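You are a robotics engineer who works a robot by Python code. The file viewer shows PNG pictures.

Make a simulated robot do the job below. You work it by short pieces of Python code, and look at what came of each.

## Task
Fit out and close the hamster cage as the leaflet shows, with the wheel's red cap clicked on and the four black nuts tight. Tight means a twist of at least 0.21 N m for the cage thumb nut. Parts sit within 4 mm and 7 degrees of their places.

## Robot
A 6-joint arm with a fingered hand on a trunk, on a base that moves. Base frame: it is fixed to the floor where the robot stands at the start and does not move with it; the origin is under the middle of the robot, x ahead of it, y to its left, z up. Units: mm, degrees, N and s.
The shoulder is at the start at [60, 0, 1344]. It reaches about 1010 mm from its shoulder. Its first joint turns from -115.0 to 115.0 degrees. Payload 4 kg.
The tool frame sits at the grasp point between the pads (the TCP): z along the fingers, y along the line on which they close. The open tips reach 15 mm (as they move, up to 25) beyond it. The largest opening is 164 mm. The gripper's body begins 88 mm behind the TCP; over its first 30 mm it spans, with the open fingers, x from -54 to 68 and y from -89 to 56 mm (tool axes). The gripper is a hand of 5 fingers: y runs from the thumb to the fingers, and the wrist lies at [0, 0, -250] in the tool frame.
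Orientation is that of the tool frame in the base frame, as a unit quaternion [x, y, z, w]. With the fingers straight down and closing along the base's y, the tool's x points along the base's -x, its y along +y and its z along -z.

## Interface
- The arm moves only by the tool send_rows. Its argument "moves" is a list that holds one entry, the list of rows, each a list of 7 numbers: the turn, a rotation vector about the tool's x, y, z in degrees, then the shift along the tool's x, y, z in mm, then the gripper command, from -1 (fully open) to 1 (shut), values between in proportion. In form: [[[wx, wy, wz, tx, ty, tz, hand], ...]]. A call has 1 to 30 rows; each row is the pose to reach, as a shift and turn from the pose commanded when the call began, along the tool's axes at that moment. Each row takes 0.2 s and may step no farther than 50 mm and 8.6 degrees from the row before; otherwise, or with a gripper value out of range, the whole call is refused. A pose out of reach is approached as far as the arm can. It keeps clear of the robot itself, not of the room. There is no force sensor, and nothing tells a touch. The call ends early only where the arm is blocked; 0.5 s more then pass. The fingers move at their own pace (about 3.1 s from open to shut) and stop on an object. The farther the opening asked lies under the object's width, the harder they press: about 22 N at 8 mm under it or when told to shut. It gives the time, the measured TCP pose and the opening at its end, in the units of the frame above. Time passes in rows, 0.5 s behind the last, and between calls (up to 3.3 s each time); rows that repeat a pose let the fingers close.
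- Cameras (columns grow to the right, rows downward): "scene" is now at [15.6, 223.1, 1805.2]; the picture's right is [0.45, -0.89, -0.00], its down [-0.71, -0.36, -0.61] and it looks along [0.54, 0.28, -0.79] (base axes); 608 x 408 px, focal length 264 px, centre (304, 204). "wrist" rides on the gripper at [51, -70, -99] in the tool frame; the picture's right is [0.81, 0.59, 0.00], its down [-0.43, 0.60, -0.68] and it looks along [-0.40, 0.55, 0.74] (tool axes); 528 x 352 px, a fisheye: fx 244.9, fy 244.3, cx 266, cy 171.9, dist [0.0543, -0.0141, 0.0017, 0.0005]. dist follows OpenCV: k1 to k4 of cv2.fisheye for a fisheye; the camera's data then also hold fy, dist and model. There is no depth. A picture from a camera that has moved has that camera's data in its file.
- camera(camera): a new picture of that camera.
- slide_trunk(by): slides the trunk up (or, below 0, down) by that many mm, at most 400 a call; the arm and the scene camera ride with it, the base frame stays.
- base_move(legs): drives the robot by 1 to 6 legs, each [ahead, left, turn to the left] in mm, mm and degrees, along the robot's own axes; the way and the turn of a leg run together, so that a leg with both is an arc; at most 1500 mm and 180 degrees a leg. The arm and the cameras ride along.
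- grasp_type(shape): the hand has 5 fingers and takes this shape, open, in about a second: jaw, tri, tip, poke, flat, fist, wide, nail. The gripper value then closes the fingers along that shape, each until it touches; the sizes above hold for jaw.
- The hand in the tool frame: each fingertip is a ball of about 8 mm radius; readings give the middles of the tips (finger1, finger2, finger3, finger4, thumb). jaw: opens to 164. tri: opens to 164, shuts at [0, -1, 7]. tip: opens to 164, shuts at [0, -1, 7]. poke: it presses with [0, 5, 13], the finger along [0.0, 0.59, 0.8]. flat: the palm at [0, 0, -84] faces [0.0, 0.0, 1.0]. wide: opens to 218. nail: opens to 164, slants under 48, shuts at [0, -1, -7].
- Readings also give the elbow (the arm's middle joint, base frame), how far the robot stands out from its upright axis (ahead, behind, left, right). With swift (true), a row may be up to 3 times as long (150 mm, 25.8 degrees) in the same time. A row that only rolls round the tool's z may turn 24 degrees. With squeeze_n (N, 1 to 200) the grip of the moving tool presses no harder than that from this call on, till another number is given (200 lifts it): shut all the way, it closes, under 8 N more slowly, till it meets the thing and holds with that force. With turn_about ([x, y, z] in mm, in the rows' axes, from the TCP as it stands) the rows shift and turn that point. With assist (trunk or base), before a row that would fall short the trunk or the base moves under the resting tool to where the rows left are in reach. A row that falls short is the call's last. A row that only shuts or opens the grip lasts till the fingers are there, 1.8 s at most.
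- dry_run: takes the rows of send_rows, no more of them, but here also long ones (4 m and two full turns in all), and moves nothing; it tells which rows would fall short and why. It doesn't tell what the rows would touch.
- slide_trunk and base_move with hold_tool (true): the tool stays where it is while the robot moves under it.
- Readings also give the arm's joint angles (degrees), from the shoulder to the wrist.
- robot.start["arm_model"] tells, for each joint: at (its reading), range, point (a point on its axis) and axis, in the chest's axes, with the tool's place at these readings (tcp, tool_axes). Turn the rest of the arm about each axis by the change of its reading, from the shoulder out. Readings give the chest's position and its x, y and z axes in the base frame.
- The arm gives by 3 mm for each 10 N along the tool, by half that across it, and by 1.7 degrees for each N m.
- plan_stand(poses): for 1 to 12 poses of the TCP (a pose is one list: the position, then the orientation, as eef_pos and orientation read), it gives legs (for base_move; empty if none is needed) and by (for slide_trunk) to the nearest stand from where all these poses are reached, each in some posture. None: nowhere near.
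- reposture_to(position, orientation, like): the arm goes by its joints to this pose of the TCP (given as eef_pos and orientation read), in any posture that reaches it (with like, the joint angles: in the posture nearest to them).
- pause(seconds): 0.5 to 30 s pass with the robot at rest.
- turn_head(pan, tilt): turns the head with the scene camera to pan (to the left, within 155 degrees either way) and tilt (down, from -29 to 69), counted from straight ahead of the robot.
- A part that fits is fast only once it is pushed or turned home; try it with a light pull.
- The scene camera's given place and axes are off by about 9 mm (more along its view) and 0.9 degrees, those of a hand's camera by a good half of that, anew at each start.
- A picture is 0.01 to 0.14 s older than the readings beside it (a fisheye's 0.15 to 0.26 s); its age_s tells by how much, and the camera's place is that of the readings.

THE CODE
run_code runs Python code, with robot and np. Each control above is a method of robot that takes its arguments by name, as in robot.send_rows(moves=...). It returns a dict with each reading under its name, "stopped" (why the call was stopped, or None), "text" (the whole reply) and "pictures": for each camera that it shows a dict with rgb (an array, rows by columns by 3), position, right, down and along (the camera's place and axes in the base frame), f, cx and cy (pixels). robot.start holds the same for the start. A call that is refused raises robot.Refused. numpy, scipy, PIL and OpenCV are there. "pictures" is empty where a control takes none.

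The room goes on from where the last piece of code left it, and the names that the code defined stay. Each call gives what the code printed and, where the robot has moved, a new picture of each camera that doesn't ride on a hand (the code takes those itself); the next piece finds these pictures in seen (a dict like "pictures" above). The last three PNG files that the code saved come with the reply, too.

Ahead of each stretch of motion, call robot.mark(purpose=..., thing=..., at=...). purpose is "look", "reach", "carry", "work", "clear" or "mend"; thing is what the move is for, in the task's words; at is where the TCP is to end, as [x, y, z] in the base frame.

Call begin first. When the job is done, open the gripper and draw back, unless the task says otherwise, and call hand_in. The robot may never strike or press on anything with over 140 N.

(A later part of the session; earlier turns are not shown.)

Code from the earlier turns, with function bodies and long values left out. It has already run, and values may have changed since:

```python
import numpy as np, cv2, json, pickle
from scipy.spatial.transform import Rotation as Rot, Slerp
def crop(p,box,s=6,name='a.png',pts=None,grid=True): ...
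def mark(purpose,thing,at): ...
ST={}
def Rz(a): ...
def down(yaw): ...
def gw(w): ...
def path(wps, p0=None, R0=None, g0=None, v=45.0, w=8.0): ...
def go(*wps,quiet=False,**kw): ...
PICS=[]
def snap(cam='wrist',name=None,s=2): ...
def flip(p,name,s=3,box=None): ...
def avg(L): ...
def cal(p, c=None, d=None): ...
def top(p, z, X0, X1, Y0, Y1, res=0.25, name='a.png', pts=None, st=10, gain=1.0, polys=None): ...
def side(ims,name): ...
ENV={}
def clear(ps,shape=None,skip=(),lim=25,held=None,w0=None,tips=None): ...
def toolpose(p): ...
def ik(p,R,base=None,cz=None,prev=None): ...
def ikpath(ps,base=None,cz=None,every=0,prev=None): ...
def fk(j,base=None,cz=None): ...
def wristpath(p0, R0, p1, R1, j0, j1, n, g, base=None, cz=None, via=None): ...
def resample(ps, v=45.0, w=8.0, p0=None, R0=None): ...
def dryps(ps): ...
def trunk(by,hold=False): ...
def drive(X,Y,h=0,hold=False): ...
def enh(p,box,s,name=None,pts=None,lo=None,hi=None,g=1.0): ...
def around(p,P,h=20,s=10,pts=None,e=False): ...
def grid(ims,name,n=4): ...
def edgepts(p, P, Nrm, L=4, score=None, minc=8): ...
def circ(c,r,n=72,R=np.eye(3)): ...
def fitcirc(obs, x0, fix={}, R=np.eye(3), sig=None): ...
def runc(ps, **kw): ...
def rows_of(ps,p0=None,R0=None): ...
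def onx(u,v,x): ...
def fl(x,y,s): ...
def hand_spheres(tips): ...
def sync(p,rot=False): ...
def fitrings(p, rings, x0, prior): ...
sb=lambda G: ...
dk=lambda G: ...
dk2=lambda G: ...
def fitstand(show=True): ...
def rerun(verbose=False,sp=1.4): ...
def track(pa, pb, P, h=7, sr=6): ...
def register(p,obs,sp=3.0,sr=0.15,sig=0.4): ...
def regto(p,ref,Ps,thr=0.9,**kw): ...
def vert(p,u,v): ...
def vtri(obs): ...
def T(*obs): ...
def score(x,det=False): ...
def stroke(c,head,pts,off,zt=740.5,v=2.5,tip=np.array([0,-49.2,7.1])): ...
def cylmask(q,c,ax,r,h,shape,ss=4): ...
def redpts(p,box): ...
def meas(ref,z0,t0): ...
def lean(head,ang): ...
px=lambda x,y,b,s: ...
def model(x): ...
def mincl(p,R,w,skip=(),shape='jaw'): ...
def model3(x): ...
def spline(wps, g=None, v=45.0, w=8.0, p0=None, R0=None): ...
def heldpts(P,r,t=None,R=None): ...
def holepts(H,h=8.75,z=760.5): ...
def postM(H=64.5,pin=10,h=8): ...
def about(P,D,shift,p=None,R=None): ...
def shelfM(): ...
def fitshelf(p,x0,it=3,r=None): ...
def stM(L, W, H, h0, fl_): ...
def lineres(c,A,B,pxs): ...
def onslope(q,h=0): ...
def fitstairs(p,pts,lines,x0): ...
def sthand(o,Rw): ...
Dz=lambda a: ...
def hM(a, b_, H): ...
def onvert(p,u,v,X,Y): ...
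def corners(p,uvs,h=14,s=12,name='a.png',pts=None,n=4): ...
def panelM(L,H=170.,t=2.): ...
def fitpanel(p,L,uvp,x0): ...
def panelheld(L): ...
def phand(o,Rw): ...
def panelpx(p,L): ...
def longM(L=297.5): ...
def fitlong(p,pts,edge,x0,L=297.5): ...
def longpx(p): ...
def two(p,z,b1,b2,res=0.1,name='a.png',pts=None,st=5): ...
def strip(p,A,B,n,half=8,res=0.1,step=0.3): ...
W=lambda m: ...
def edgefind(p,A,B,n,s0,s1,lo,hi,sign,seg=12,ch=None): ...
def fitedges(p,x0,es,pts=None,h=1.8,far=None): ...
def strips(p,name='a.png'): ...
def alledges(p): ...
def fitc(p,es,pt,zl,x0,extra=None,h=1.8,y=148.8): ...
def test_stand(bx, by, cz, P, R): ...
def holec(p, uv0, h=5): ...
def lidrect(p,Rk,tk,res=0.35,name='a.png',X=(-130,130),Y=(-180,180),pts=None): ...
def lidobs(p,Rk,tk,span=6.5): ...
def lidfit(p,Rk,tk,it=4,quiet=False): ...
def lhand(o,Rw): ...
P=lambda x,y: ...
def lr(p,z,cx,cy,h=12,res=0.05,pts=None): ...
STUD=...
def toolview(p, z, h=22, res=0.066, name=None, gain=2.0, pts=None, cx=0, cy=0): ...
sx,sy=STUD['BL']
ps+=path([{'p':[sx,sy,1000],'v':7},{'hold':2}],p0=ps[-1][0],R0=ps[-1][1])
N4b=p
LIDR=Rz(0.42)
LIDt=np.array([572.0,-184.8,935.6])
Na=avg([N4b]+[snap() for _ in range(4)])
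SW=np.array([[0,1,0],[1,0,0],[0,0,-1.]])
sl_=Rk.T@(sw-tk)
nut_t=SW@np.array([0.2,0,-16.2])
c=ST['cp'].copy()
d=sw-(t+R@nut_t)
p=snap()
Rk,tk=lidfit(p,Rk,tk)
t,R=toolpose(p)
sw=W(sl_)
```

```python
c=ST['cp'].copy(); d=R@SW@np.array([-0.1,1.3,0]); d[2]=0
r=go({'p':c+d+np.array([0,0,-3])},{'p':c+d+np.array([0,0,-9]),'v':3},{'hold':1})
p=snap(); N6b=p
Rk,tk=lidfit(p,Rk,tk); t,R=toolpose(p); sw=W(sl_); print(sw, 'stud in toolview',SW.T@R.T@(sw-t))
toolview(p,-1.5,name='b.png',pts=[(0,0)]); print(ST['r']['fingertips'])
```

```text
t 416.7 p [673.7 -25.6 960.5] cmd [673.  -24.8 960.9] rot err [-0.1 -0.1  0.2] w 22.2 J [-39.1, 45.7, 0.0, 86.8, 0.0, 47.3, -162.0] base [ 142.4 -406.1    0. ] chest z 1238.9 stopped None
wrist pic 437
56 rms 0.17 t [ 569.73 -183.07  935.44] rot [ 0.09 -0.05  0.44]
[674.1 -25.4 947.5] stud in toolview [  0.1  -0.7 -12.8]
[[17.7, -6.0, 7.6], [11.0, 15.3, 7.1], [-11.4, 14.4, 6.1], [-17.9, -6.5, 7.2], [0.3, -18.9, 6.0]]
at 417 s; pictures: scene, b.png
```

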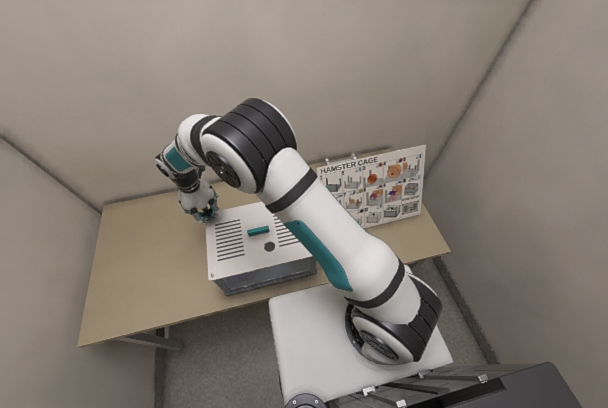

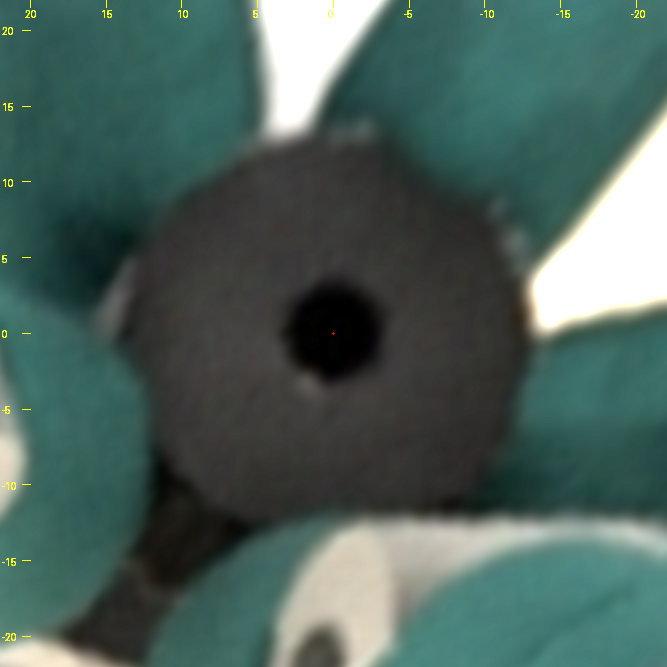

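```python
def nutstate(name='b.png',fit=True):
    global Rk,tk,t,R
    p=snap(); t,R=toolpose(p)
    if fit:
        try:
            Rk,tk=lidfit(p,Rk,tk); sw=W(sl_); print('stud in toolview',SW.T@R.T@(sw-t),'TCP over lid',round(float((Rk.T@(t-tk))[2]),2))
        except Exception as e: print('no fit',e)
    e=np.degrees(Rot.from_matrix(R@ST['cR'].T).as_rotvec())
    print('pic-cmd',t-ST['cp'],'rot',np.round(e,2),ST['r']['fingertips'])
    if name: toolview(p,-1.5,name=name,pts=[(0,0)])
    return p
c=ST['cp'].copy(); d=R@SW@np.array([0,-0.3,0]); d[2]=0
r=go({'p':c+d+np.array([0,0,-4.5]),'v':2.3},{'hold':1})
N7b=nutstate()
```

```text
t 417.6 p [675.1 -25.7 956.6] cmd [672.9 -24.5 956.4] rot err [-0.1 -0.1  0.2] w 22.1 J [-39.1, 46.2, 0.0, 86.6, 0.0, 47.0, -161.9] base [ 142.5 -406.2    0. ] chest z 1239.0 stopped None
wrist pic 438
58 rms 0.52 t [ 568.63 -182.33  936.27] rot [0.08 0.1  0.48]
stud in toolview [ 0.5 -0.6 -9.1] TCP over lid 20.86
pic-cmd [ 0.7 -0.4  0.8] rot [0.  0.1 0.2] [[17.7, -6.0, 7.6], [11.0, 15.3, 7.1], [-11.4, 14.4, 6.1], [-17.9, -6.5, 7.2], [0.3, -18.9, 6.0]]
at 418 s; pictures: scene, b.png
```

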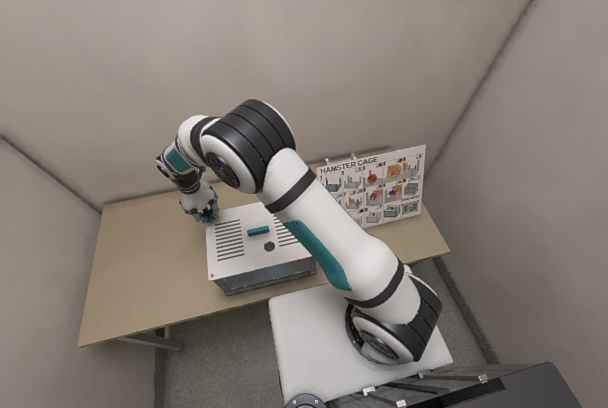

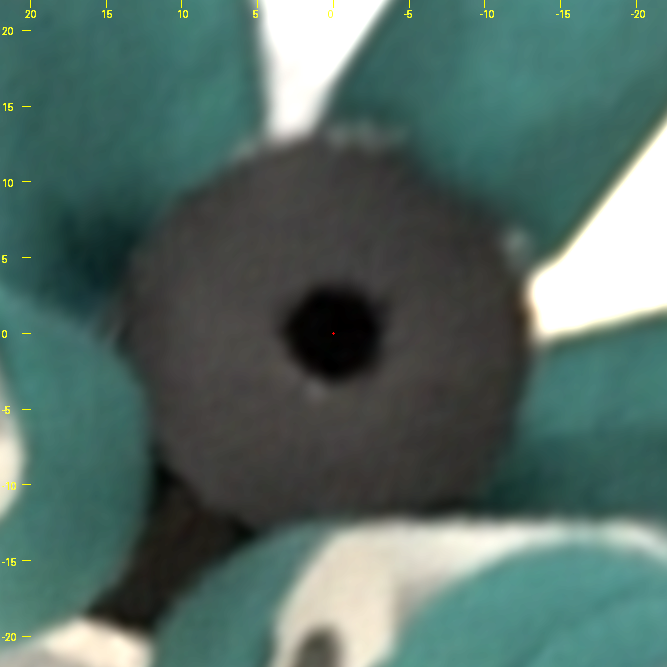

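```python
c=ST['cp'].copy()
r=go({'p':c+np.array([0,0,-2.8]),'v':1.5},{'hold':1})
N8b=nutstate()
```

```text
t 418.5 p [675.  -25.6 956.4] cmd [672.9 -24.5 953.6] rot err [-0.  -0.2  0.1] w 22.2 J [-39.2, 46.3, 0.0, 86.5, -0.1, 47.0, -161.8] base [ 142.5 -406.2    0. ] chest z 1238.5 stopped None
wrist pic 439
57 rms 0.5 t [ 568.64 -182.35  936.33] rot [0.1  0.1  0.42]
stud in toolview [ 0.4 -0.3 -8.8] TCP over lid 20.54
pic-cmd [ 0.7 -0.4  3.4] rot [ 0.  -0.   0.2] [[17.7, -6.0, 7.6], [11.0, 15.3, 7.1], [-11.4, 14.4, 6.1], [-17.9, -6.5, 7.2], [0.3, -18.9, 6.0]]
at 419 s; pictures: scene, b.png
```

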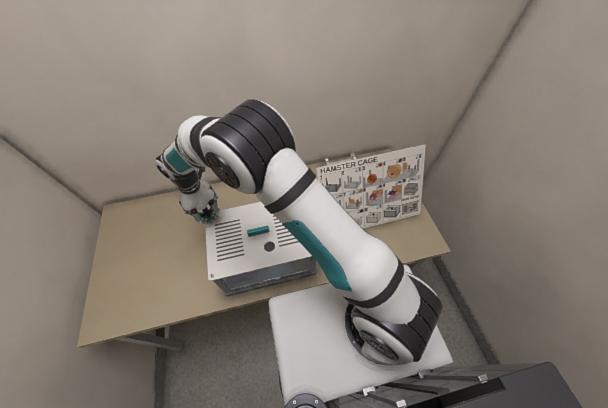

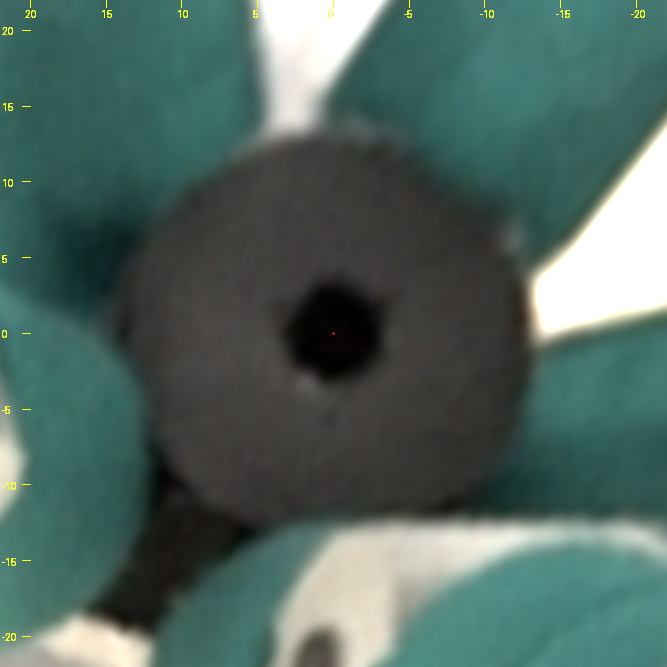

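```python
def roll(ang,step=15,dz=0,hold=1,**kw):
    # clockwise seen from above (about tool z), pure roll rows
    n=int(np.ceil(abs(ang)/step)); c=ST['cp'].copy(); R0=ST['cR'].copy()
    ps=[(c+np.array([0,0,dz*(i+1)/n]),R0@Rz(ang*(i+1)/n),ST['g']) for i in range(n)]
    ps+=[ps[-1]]*hold
    return runc(ps,**kw)
mark('work','black nut',ST['cp'])
r=roll(90)
N9b=nutstate(); flip(N9b,'a.png',2)
```

```text
t 420.3 p [674.5 -24.7 955.9] cmd [672.9 -24.5 953.6] rot err [ 0.  0. -0.] w 22.2 J [-39.1, 46.4, 0.0, 86.3, 0.1, 47.1, -71.9] base [ 142.4 -406.1    0. ] chest z 1238.5 stopped None
wrist pic 440
37 rms 0.03 t [ 568.95 -179.38  937.52] rot [-0.06  0.47  0.24]
stud in toolview [ 1.1  0.1 -8.6] TCP over lid 20.36
pic-cmd [1.6 1.4 3.3] rot [0.1 0.  0. ] [[17.7, -6.0, 7.6], [11.0, 13.2, 7.2], [-10.6, 14.8, 5.9], [-17.9, -6.5, 7.2], [0.3, -18.9, 6.0]]
at 420 s; pictures: scene, b.png, a.png
```

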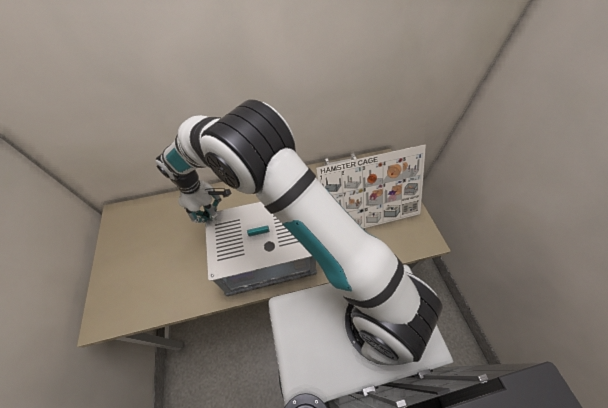

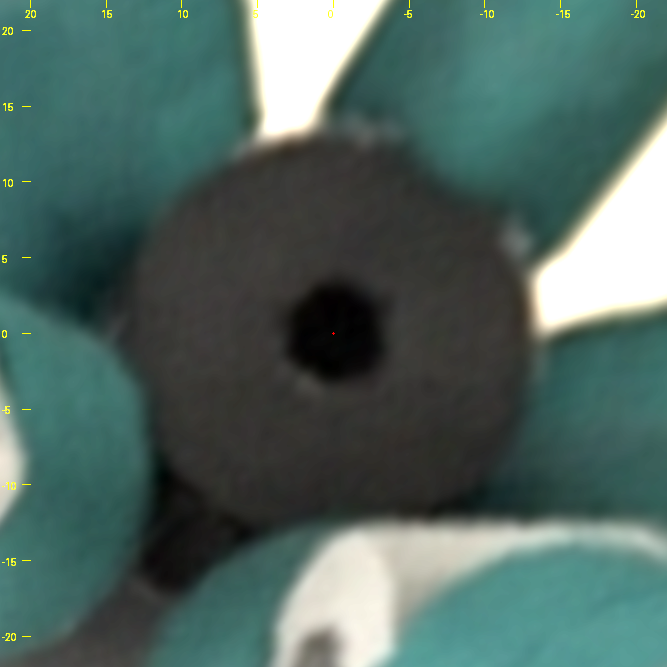

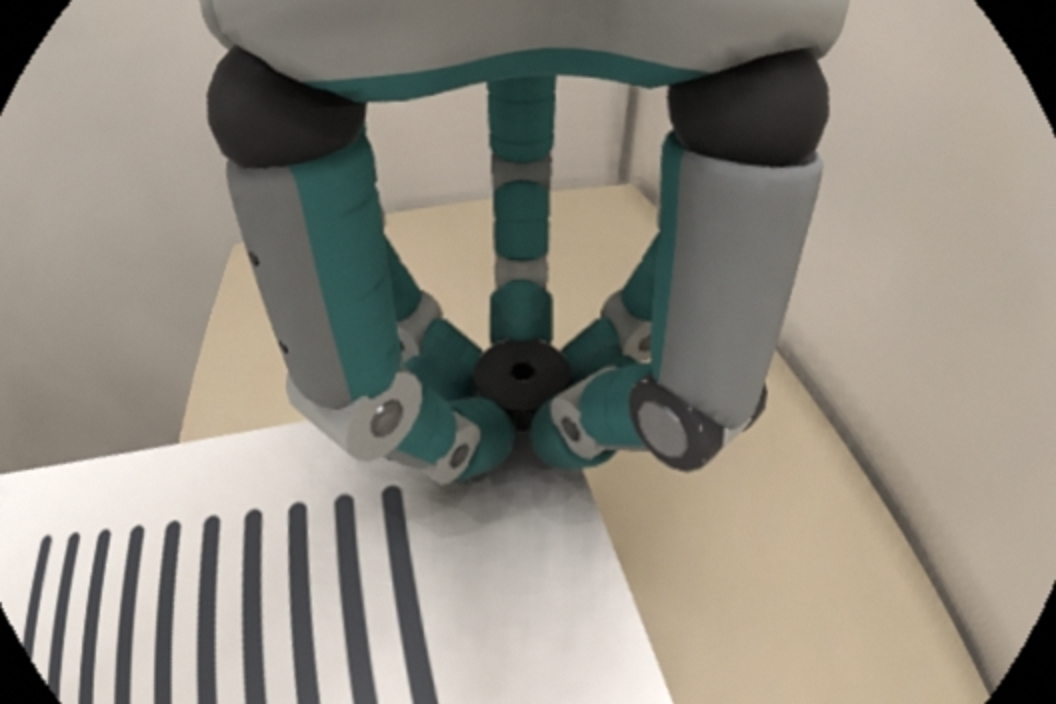

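```python
r=roll(120,step=20)
N10b=nutstate(fit=False)
```

```text
t 421.9 p [674.7 -25.  956.5] cmd [672.9 -24.5 953.6] rot err [-0.1 -0.   0.2] w 22.4 J [-39.2, 46.4, 0.0, 86.3, -0.2, 47.1, 48.2] base [ 142.5 -406.2    0. ] chest z 1238.5 stopped None
wrist pic 441
pic-cmd [ 2.5 -3.1  3.3] rot [-0.1 -0.   0.2] [[18.1, -4.9, 7.1], [10.7, 15.6, 6.8], [-11.3, 14.9, 6.2], [-17.9, -6.5, 7.2], [0.3, -18.9, 6.0]]
at 422 s; pictures: scene, b.png
```

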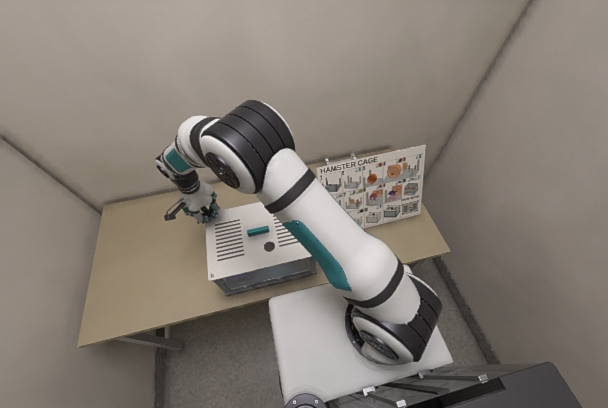

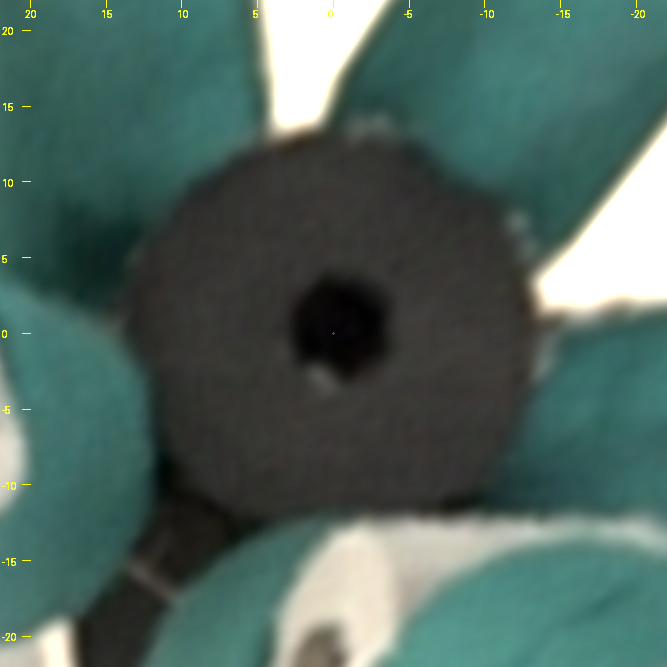

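```python
r=roll(119,step=20)
N11b=nutstate(fit=True); flip(N11b,'a.png',2)
```

```text
t 423.5 p [673.6 -25.6 956.6] cmd [672.9 -24.5 953.6] rot err [-0.1 -0.2 -0.1] w 22.5 J [-39.2, 46.3, 0.0, 86.7, -0.3, 46.7, 167.4] base [ 142.4 -406.1    0. ] chest z 1238.5 stopped None
wrist pic 442
74 rms 0.43 t [ 561.69 -178.97  935.81] rot [ 0.03  0.12 -2.02]
stud in toolview [ 0.6 -1.3 -8.5] TCP over lid 20.27
pic-cmd [ 1.2 -1.7  2.3] rot [ 0.  -0.2  0. ] [[17.5, -6.0, 7.2], [11.9, 14.4, 7.2], [-11.3, 14.9, 6.2], [-17.1, -5.4, 6.6], [0.3, -18.9, 6.0]]
at 423 s; pictures: scene, b.png, a.png
```

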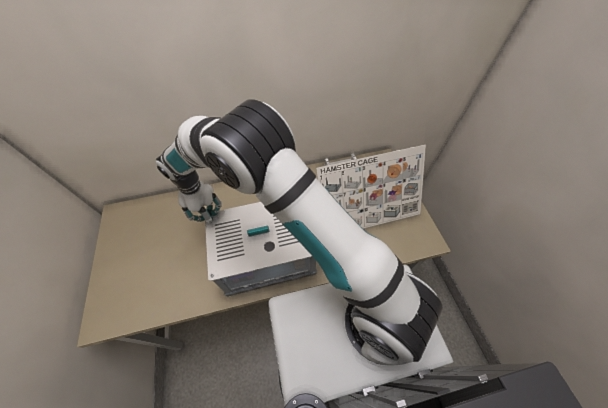

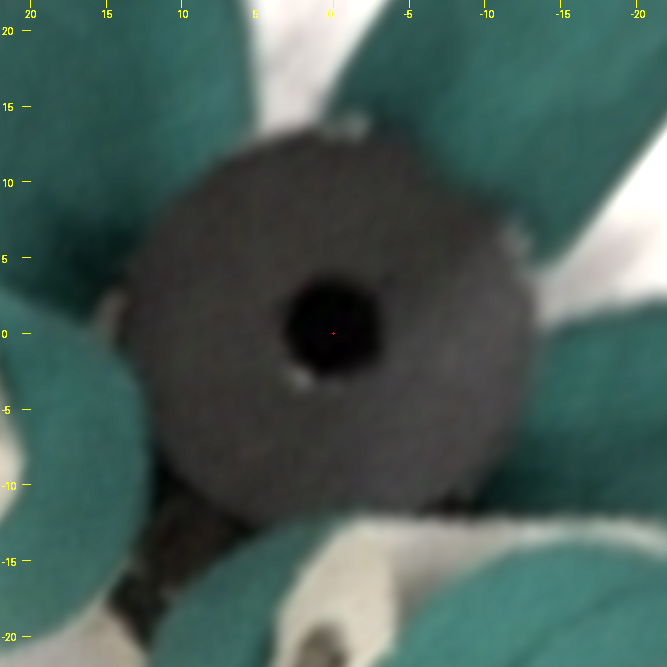

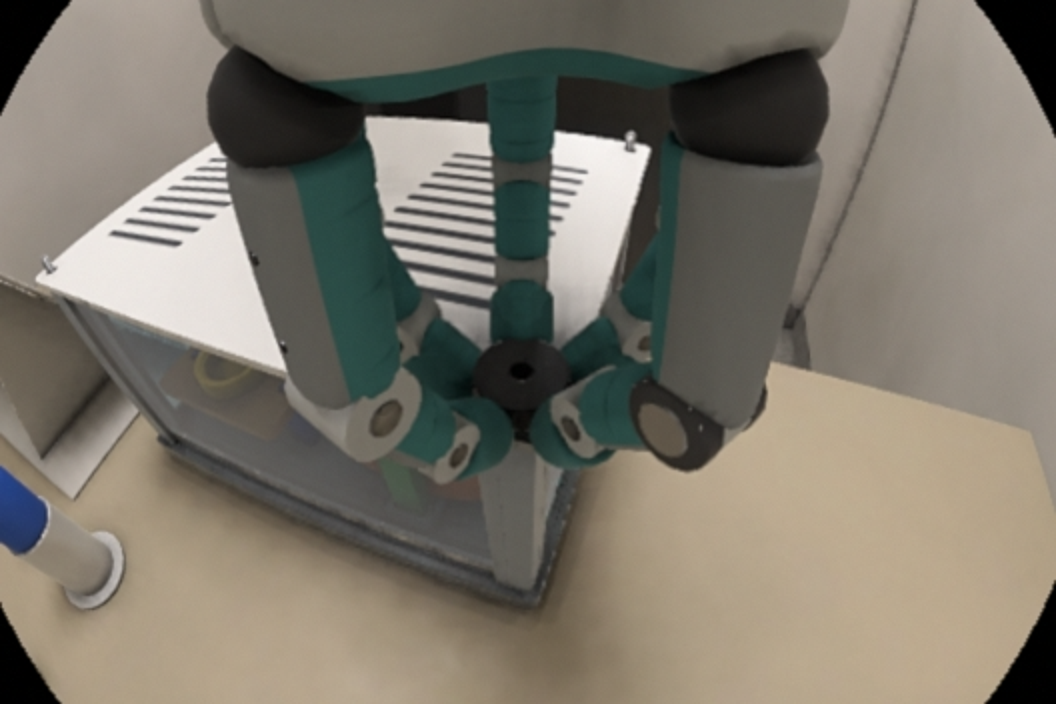

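```python
print(len(PICS), [ (i,q['rgb'].shape[1]) for i,q in list(enumerate(PICS))[-26:] if q['rgb'].shape[1]==608])
s=snap('scene'); S_now=s
old=[q for q in PICS[:-1] if q['rgb'].shape[1]==608][-1]
a=crop(old,(195,180,335,305),4,None) if False else None
i1=enh(old,(195,180,335,305),4); i2=enh(s,(195,180,335,305),4); side([i1,i2],'a.png')
for q in (N8b,N9b,N10b,N11b):
    print(Rot.from_matrix(toolpose(q)[1]@down(0).T).as_rotvec(degrees=True))
flip(N10b,'b.png',2)
lidrect(N11b,Rk,tk,name='c.png');
```

```text
443 [(417, 608), (419, 608)]
scene pic 443
[   0.     0.  -158.8]
[  0.1  -0.  111. ]
[-0.1 -0.  -8.8]
[   0.2   -0.1 -128. ]
at 423 s; pictures: a.png, b.png, c.png
```

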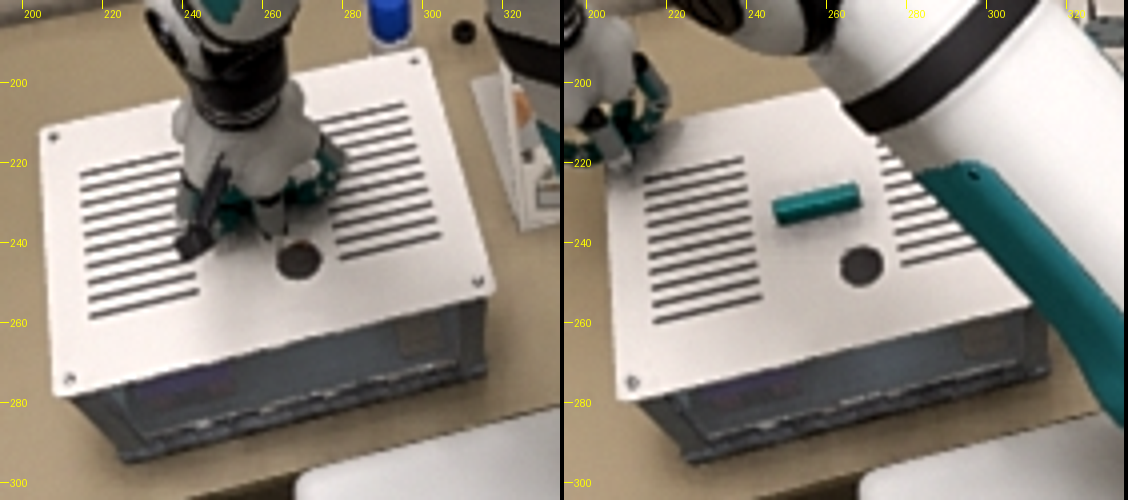

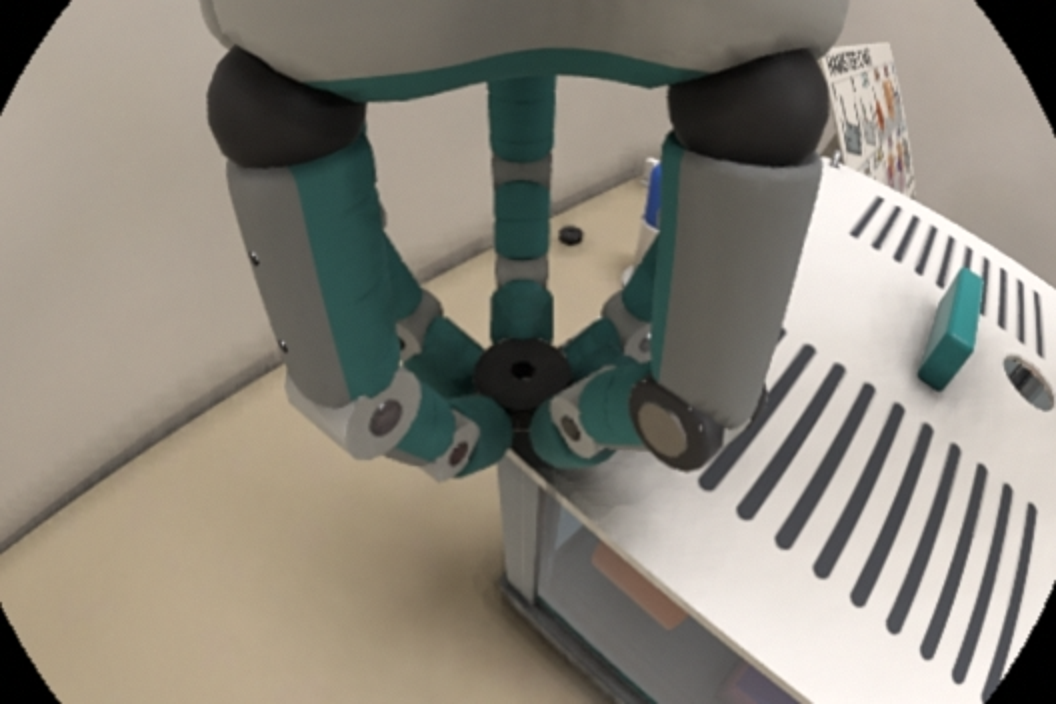

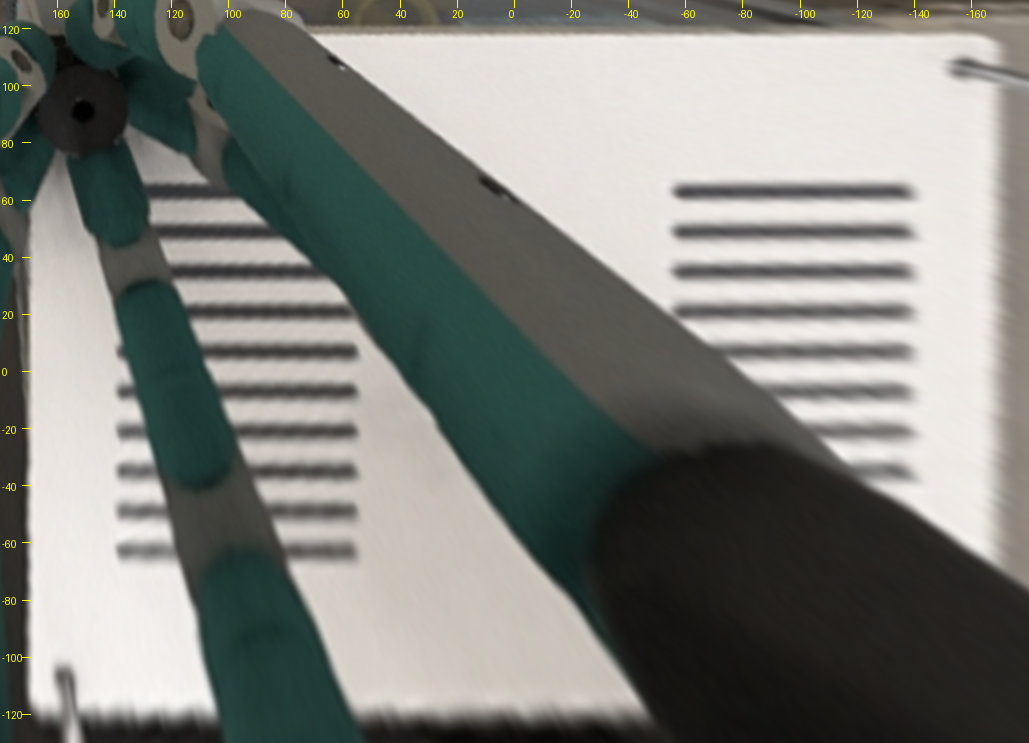

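```python
print(N11b.get('age_s'))
Rk,tk=Rz(0.45),np.array([569.,-183.,936.])
try:
    N12b=nutstate(fit=True)
except Exception as e: print(e)
side([enh(N11b,(150,220,300,330),3),enh(N12b,(150,220,300,330),3)],'a.png'); print(N12b.get('age_s'))
print(ST['r']['joint angles'] if 'joint angles' in ST['r'] else ST['r'].keys())
```

```text
0.216
wrist pic 444
50 rms 0.77 t [ 573.2  -174.58  939.36] rot [ 0.85 -0.53  0.57]
stud in toolview [-9.2 -3.4 -1.5] TCP over lid 13.43
pic-cmd [ 1.2 -1.7  2.3] rot [ 0.  -0.2  0. ] [[17.5, -6.0, 7.2], [11.9, 14.4, 7.2], [-11.3, 14.9, 6.2], [-17.1, -5.4, 6.6], [0.3, -18.9, 6.0]]
0.216
[-39.2, 46.3, 0.0, 86.7, -0.3, 46.7, 167.4]
at 423 s; pictures: b.png, a.png
```

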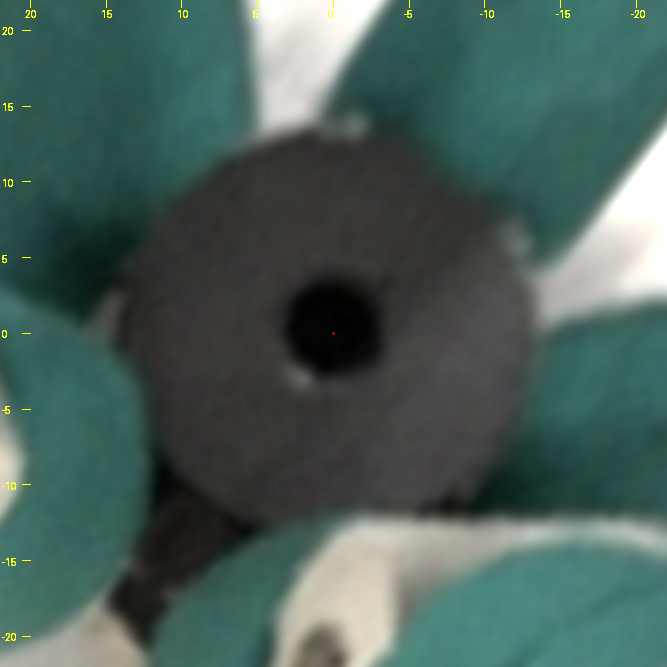

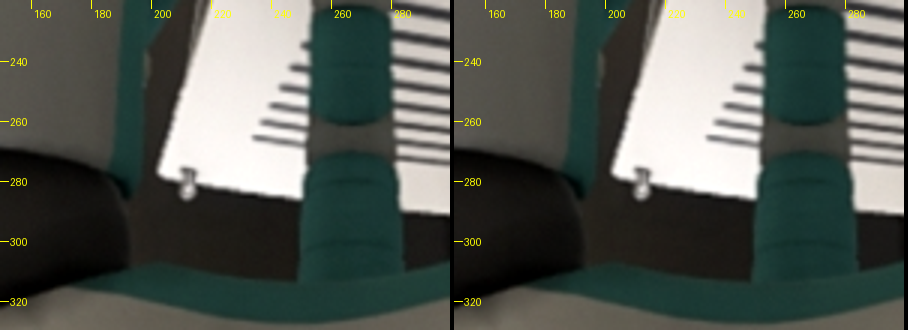

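```python
Rk,tk=Rz(0.45),np.array([569.,-183.,936.])
c=ST['cp'].copy()
r=go({'p':c+np.array([0,0,5.5]),'v':2.8},{'hold':1})
N13b=nutstate(fit=True); flip(N13b,'a.png',2)
```

```text
t 424.3 p [674.7 -25.  956.1] cmd [672.9 -24.5 959.1] rot err [-0.1 -0.1 -0.1] w 22.5 J [-39.2, 45.9, 0.0, 87.1, -0.3, 46.8, 167.5] base [ 142.5 -406.1    0. ] chest z 1239.0 stopped None
wrist pic 445
75 rms 0.41 t [ 568.5  -183.81  934.12] rot [ 0.14 -0.17  0.49]
stud in toolview [ 0.1 -0.4 -8.4] TCP over lid 20.12
pic-cmd [ 0.2 -1.7 -4.2] rot [-0.1 -0.3  0.1] [[17.5, -6.0, 7.2], [10.8, 15.4, 6.6], [-11.3, 14.9, 6.2], [-17.5, -5.7, 6.8], [0.3, -18.9, 6.0]]
at 424 s; pictures: scene, b.png, a.png
```

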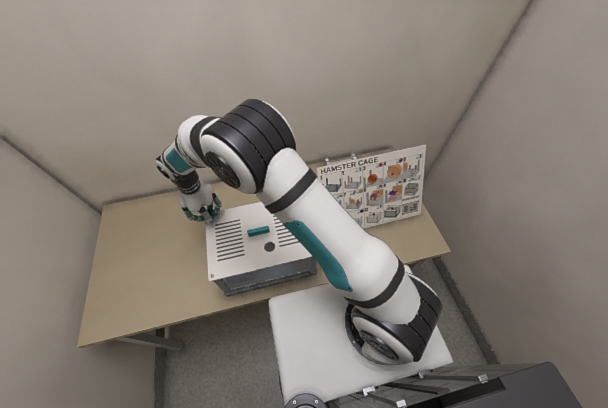

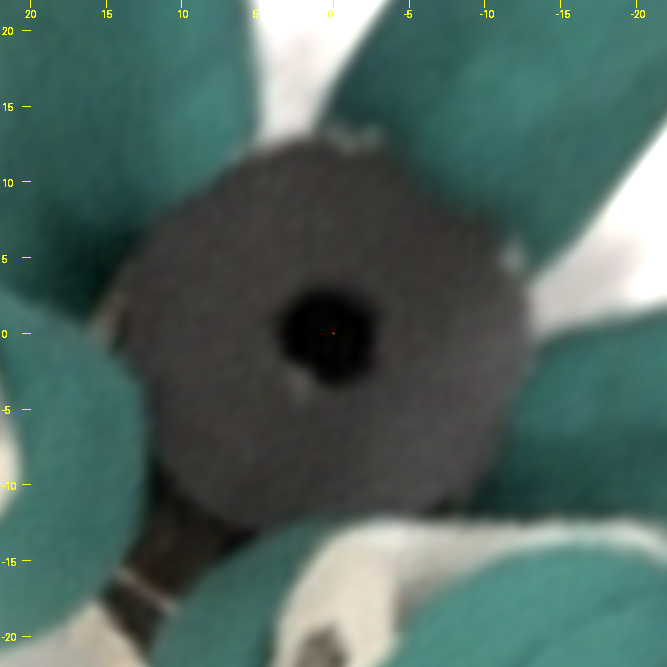

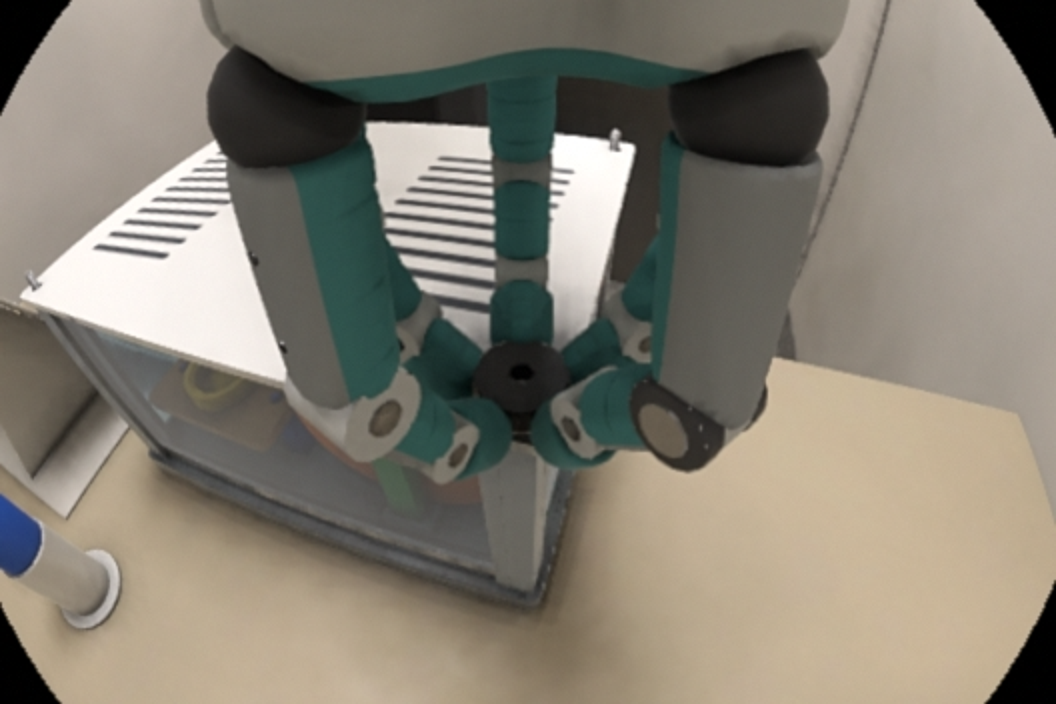

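```python
c=ST['cp'].copy()
mark('reach','black nut',[c[0]+0.5,c[1]-0.7,954.5])
c1=np.array([c[0]+0.5,c[1]-0.7,954.5]); R0=ST['cR'].copy()
ps=[(c1,R0,ST['g']),(c1,R0,gw(42))]
n=14; ps+=[(c1,R0@Rz(-334*(i+1)/n),gw(42)) for i in range(n)]; ps+=[ps[-1]]*2
r=runc(ps)
N14b=nutstate(fit=True); flip(N14b,'a.png',2)
Na=avg([N14b]+[snap() for _ in range(5)])
enh(Na,(230,125,300,195),12,name='c.png',lo=0,hi=130);
```

```text
t 429.1 p [675.  -25.2 954.5] cmd [673.4 -25.2 954.5] rot err [-0.1 -0.2  0.3] w 43.4 J [-39.1, 46.3, 0.0, 86.8, -0.1, 46.5, -166.9] base [ 142.4 -406.1    0. ] chest z 1238.3 stopped None
wrist pic 446
62 rms 0.38 t [ 571.68 -184.9   935.7 ] rot [ 0.08 -0.04  1.59]
stud in toolview [ 0.8 -0.6 -6.3] TCP over lid 18.11
pic-cmd [ 0.5 -0.2 -0.4] rot [ 0.  -0.3  0.2] [[27.8, -8.3, 6.4], [16.4, 24.1, 5.0], [-16.5, 23.3, 5.8], [-27.9, -9.3, 6.6], [0.3, -29.5, 6.0]]
wrist pic 447
wrist pic 448
wrist pic 449
wrist pic 450
wrist pic 451
at 429 s; pictures: scene, b.png, a.png, c.png
```

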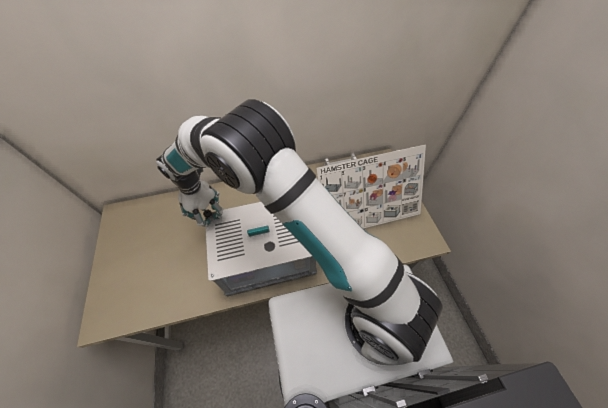

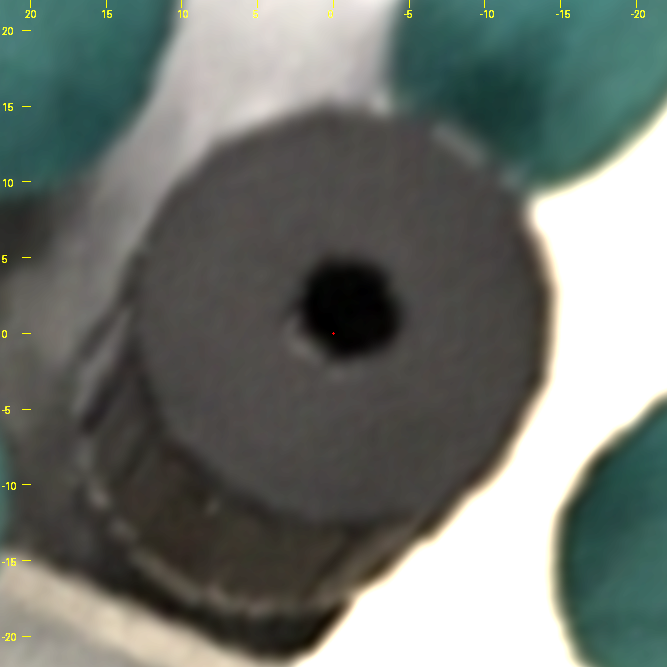

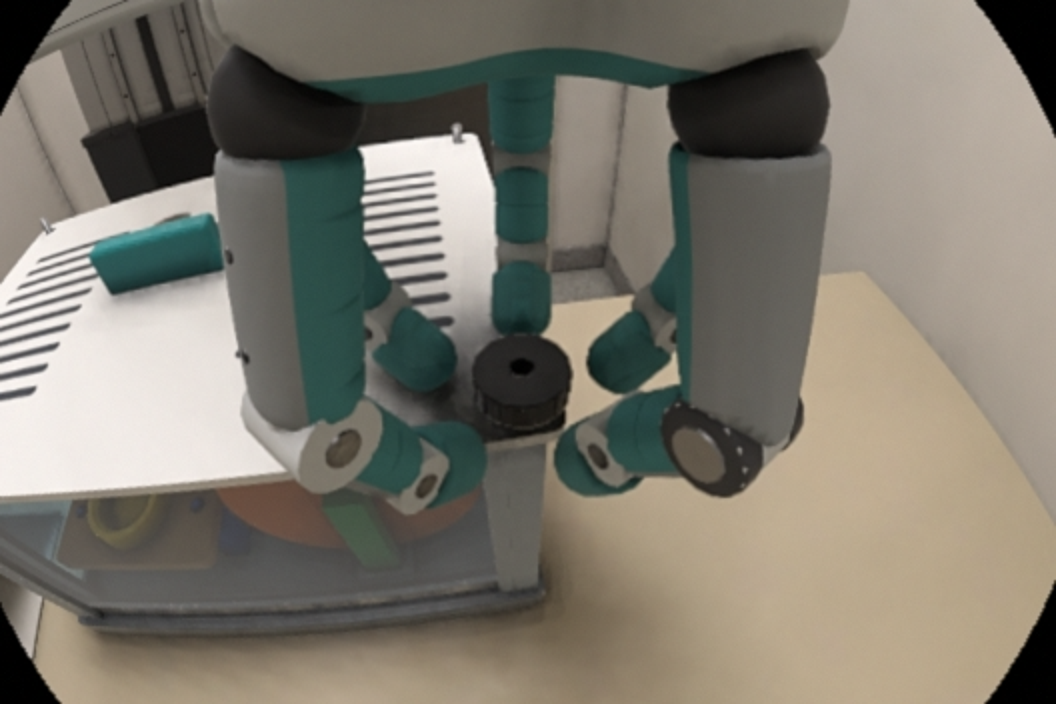

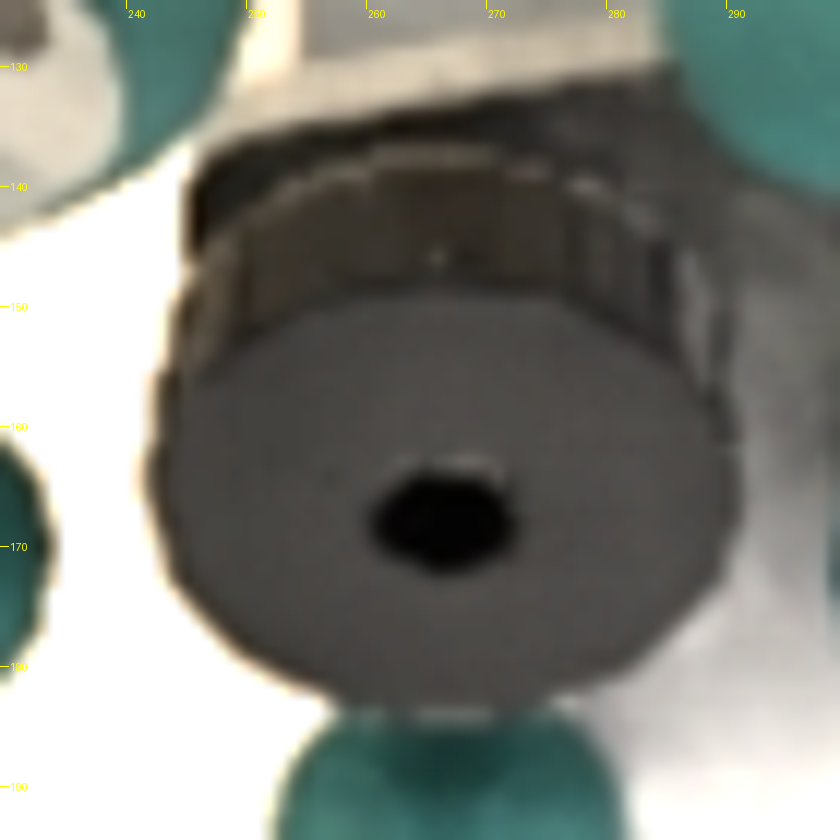

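```python
def yawerr():
    return -np.degrees(Rot.from_matrix(ST['R']@ST['cR'].T).as_rotvec())[2]*-1
c=ST['cp'].copy()
r=go({'p':c+np.array([0,0,0.3]),'g':1.0},{'hold':2})
mark('work','black nut',ST['cp'])
def stroke(total,chunk=84,step=21,lim=0.45):
    done=0
    while done<total-1e-6:
        a=min(chunk,total-done); roll(a,step=step,hold=2); done+=a
        e=np.degrees(Rot.from_matrix(ST['R']@ST['cR'].T).as_rotvec())[2]
        F=np.array(ST['r']['fingertips']); ang=np.degrees(np.arctan2(F[:,1],F[:,0])); dv=(ang-np.array([-18,54,126,198,270])+180)%360-180
        print('  done',done,'lag',round(e,2),'finger twist',round(dv.mean(),1))
        if e>lim: break
    return done
stroke(167)
N15b=nutstate(fit=False)
```

```text
t 431.1 p [674.3 -23.9 954.4] cmd [673.4 -25.2 954.8] rot err [ 0.1 -0.1 -0.1] w 25.2 J [-39.1, 46.3, 0.0, 86.9, 0.0, 46.5, -166.7] base [ 142.4 -406.1    0. ] chest z 1238.2 stopped None
t 432.3 p [675.2 -23.6 953.1] cmd [673.4 -25.2 954.8] rot err [-0.  -0.3 -0.4] w 24.6 J [-39.2, 46.4, 0.0, 86.7, -0.1, 46.6, -82.3] base [ 142.5 -406.1    0. ] chest z 1238.8 stopped None
  done 84 lag -0.41 finger twist -1.8
t 433.6 p [675.3 -25.2 953.9] cmd [673.4 -25.2 954.8] rot err [-0.3 -0.2 -0.1] w 24.8 J [-39.1, 46.3, 0.0, 86.8, -0.2, 46.5, 0.5] base [ 142.5 -406.2    0. ] chest z 1238.8 stopped None
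  done 167 lag -0.12 finger twist -1.3
wrist pic 452
pic-cmd [ 2.3 -0.4 -0.7] rot [-0.  -0.1 -0.1] [[17.8, -4.9, 5.9], [11.2, 14.6, 5.9], [-10.1, 15.5, 5.1], [-17.7, -4.5, 6.0], [-0.3, -19.1, 6.7]]
at 434 s; pictures: scene, b.png
```

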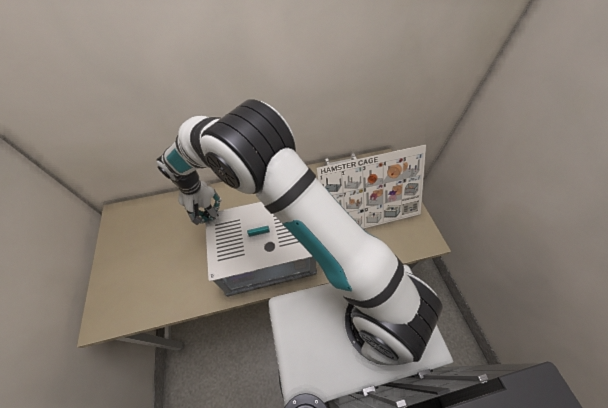

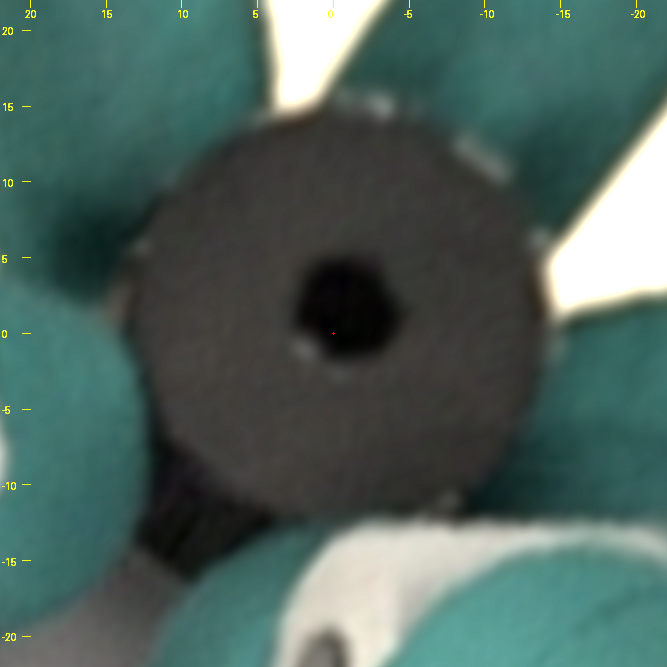

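```python
stroke(167)
N16b=nutstate(fit=False)
```

```text
t 434.9 p [676.1 -26.  954.6] cmd [673.4 -25.2 954.8] rot err [ 0.2 -0.  -0.3] w 24.8 J [-39.0, 46.3, 0.0, 87.0, 0.3, 46.4, 84.1] base [ 142.5 -406.2    0. ] chest z 1239.0 stopped None
  done 84 lag -0.34 finger twist -2.0
t 437.1 p [672.8 -24.2 954. ] cmd [673.4 -25.2 954.8] rot err [-0.2 -0.   0.1] w 24.6 J [-39.2, 46.4, 0.0, 86.8, -0.2, 46.6, 167.3] base [ 142.4 -406.1    0. ] chest z 1238.4 stopped None
  done 167 lag 0.07 finger twist -1.2
wrist pic 453
pic-cmd [ 0.4 -1.8 -2.1] rot [-0.1 -0.1  0.1] [[18.9, -6.1, 5.5], [11.2, 14.6, 5.9], [-10.1, 15.5, 5.1], [-17.3, -5.3, 6.9], [-0.3, -19.1, 6.7]]
at 437 s; pictures: scene, b.png
```

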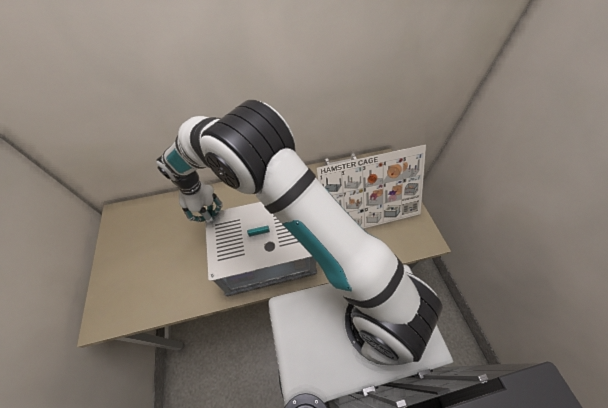

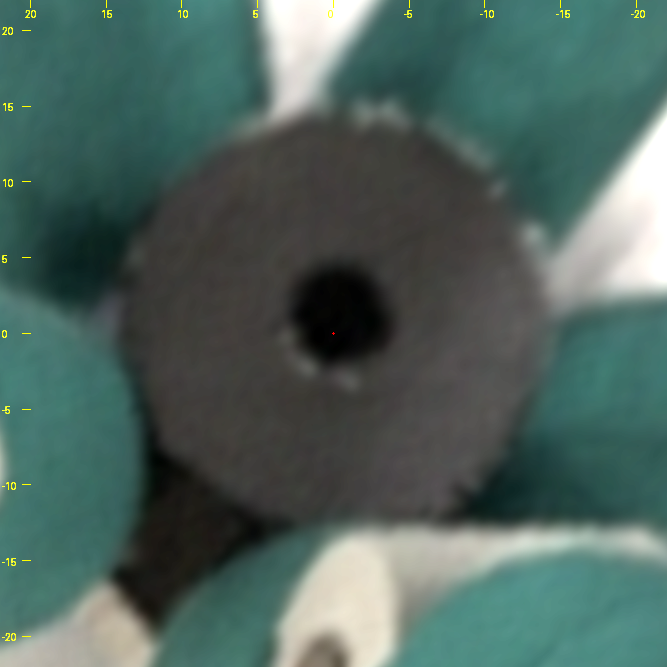

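```python
def rewind(z,ang=334,dxy=(0,0),w=42,hold=3):
    c1=np.array([ST['cp'][0]+dxy[0],ST['cp'][1]+dxy[1],z]); R0=ST['cR'].copy()
    mark('reach','black nut',c1)
    ps=[(c1,R0,gw(w))]
    n=int(np.ceil(ang/23.9)); ps+=[(c1,R0@Rz(-ang*(i+1)/n),gw(w)) for i in range(n)]; ps+=[ps[-1]]*hold
    return ps
ps=rewind(953.6)
ps=[(ps[0][0],ps[0][1],ST['g'])]+ps
r=runc(ps)
Rk,tk=Rz(0.45),np.array([569.,-183.,936.])
N17b=nutstate(fit=True)
def nuthole(p,z0=-1.5):
    im=np.array(toolview(p,z0,h=8,res=0.1,gain=1.0)).astype(float).mean(-1)[:, :]
    im=im[25:-10,35:-10]; m=np.median(im); w=np.clip(m*0.6-im,0,None); yy,xx=np.mgrid[:im.shape[0],:im.shape[1]]
    return np.array([8-(25+(w*yy).sum()/w.sum())*0.1,8-(35+(w*xx).sum()/w.sum())*0.1])
def nuttop(p,Rk,tk,sl):
    # height of the nut's top over the lid, taking its hole to lie on the stud's axis
    t,R=toolpose(p); h=nuthole(p); P=t+R@SW@np.array([h[0],h[1],-1.5]); c=cal(p)['position']
    a=Rk.T@(c-tk); b=Rk.T@(P-tk); d=b-a; s=((sl[:2]-a[:2])@d[:2])/(d[:2]@d[:2]); q=a+s*d
    return round(float(q[2]),2),np.round(q[:2]-sl[:2],2)
for q,R_,t_ in [(N8b,Rz(0.45),[568.6,-182.4,936.3]),(N13b,Rz(0.45),[568.5,-183.8,934.1]),(N14b,Rz(1.59),[571.68,-184.9,935.7]),(N17b,Rk,tk)]:
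    a,b=lidfit(q,R_,np.array(t_),quiet=True); print(nuthole(q),nuttop(q,a,b,sl_))
```

```text
t 442.9 p [672.3 -26.3 953.8] cmd [673.4 -25.2 953.6] rot err [ 0.   0.  -0.1] w 41.4 J [-39.1, 46.4, 0.0, 87.0, 0.0, 46.5, -166.8] base [ 142.4 -406.1    0. ] chest z 1238.5 stopped None
wrist pic 454
60 rms 0.05 t [ 568.11 -184.74  934.24] rot [-0.12  0.05  0.65]
stud in toolview [ 0.2 -1.2 -7.3] TCP over lid 19.03
pic-cmd [-0.8 -2.4 -0.7] rot [-0.1 -0.  -0. ] [[28.3, -9.0, 6.2], [16.9, 23.4, 6.8], [-16.9, 22.6, 6.6], [-28.0, -8.6, 6.4], [0.2, -29.1, 7.1]]
[ 0.1 -0.1] (18.67, array([0., 0.]))
[-0.1  0.3] (17.96, array([ 0.1, -0.4]))
[ 1.6 -1. ] (17.57, array([-0. , -0.2]))
[-0.4 -0.2] (16.33, array([-0.1, -0.5]))
at 443 s; pictures: scene, b.png
```

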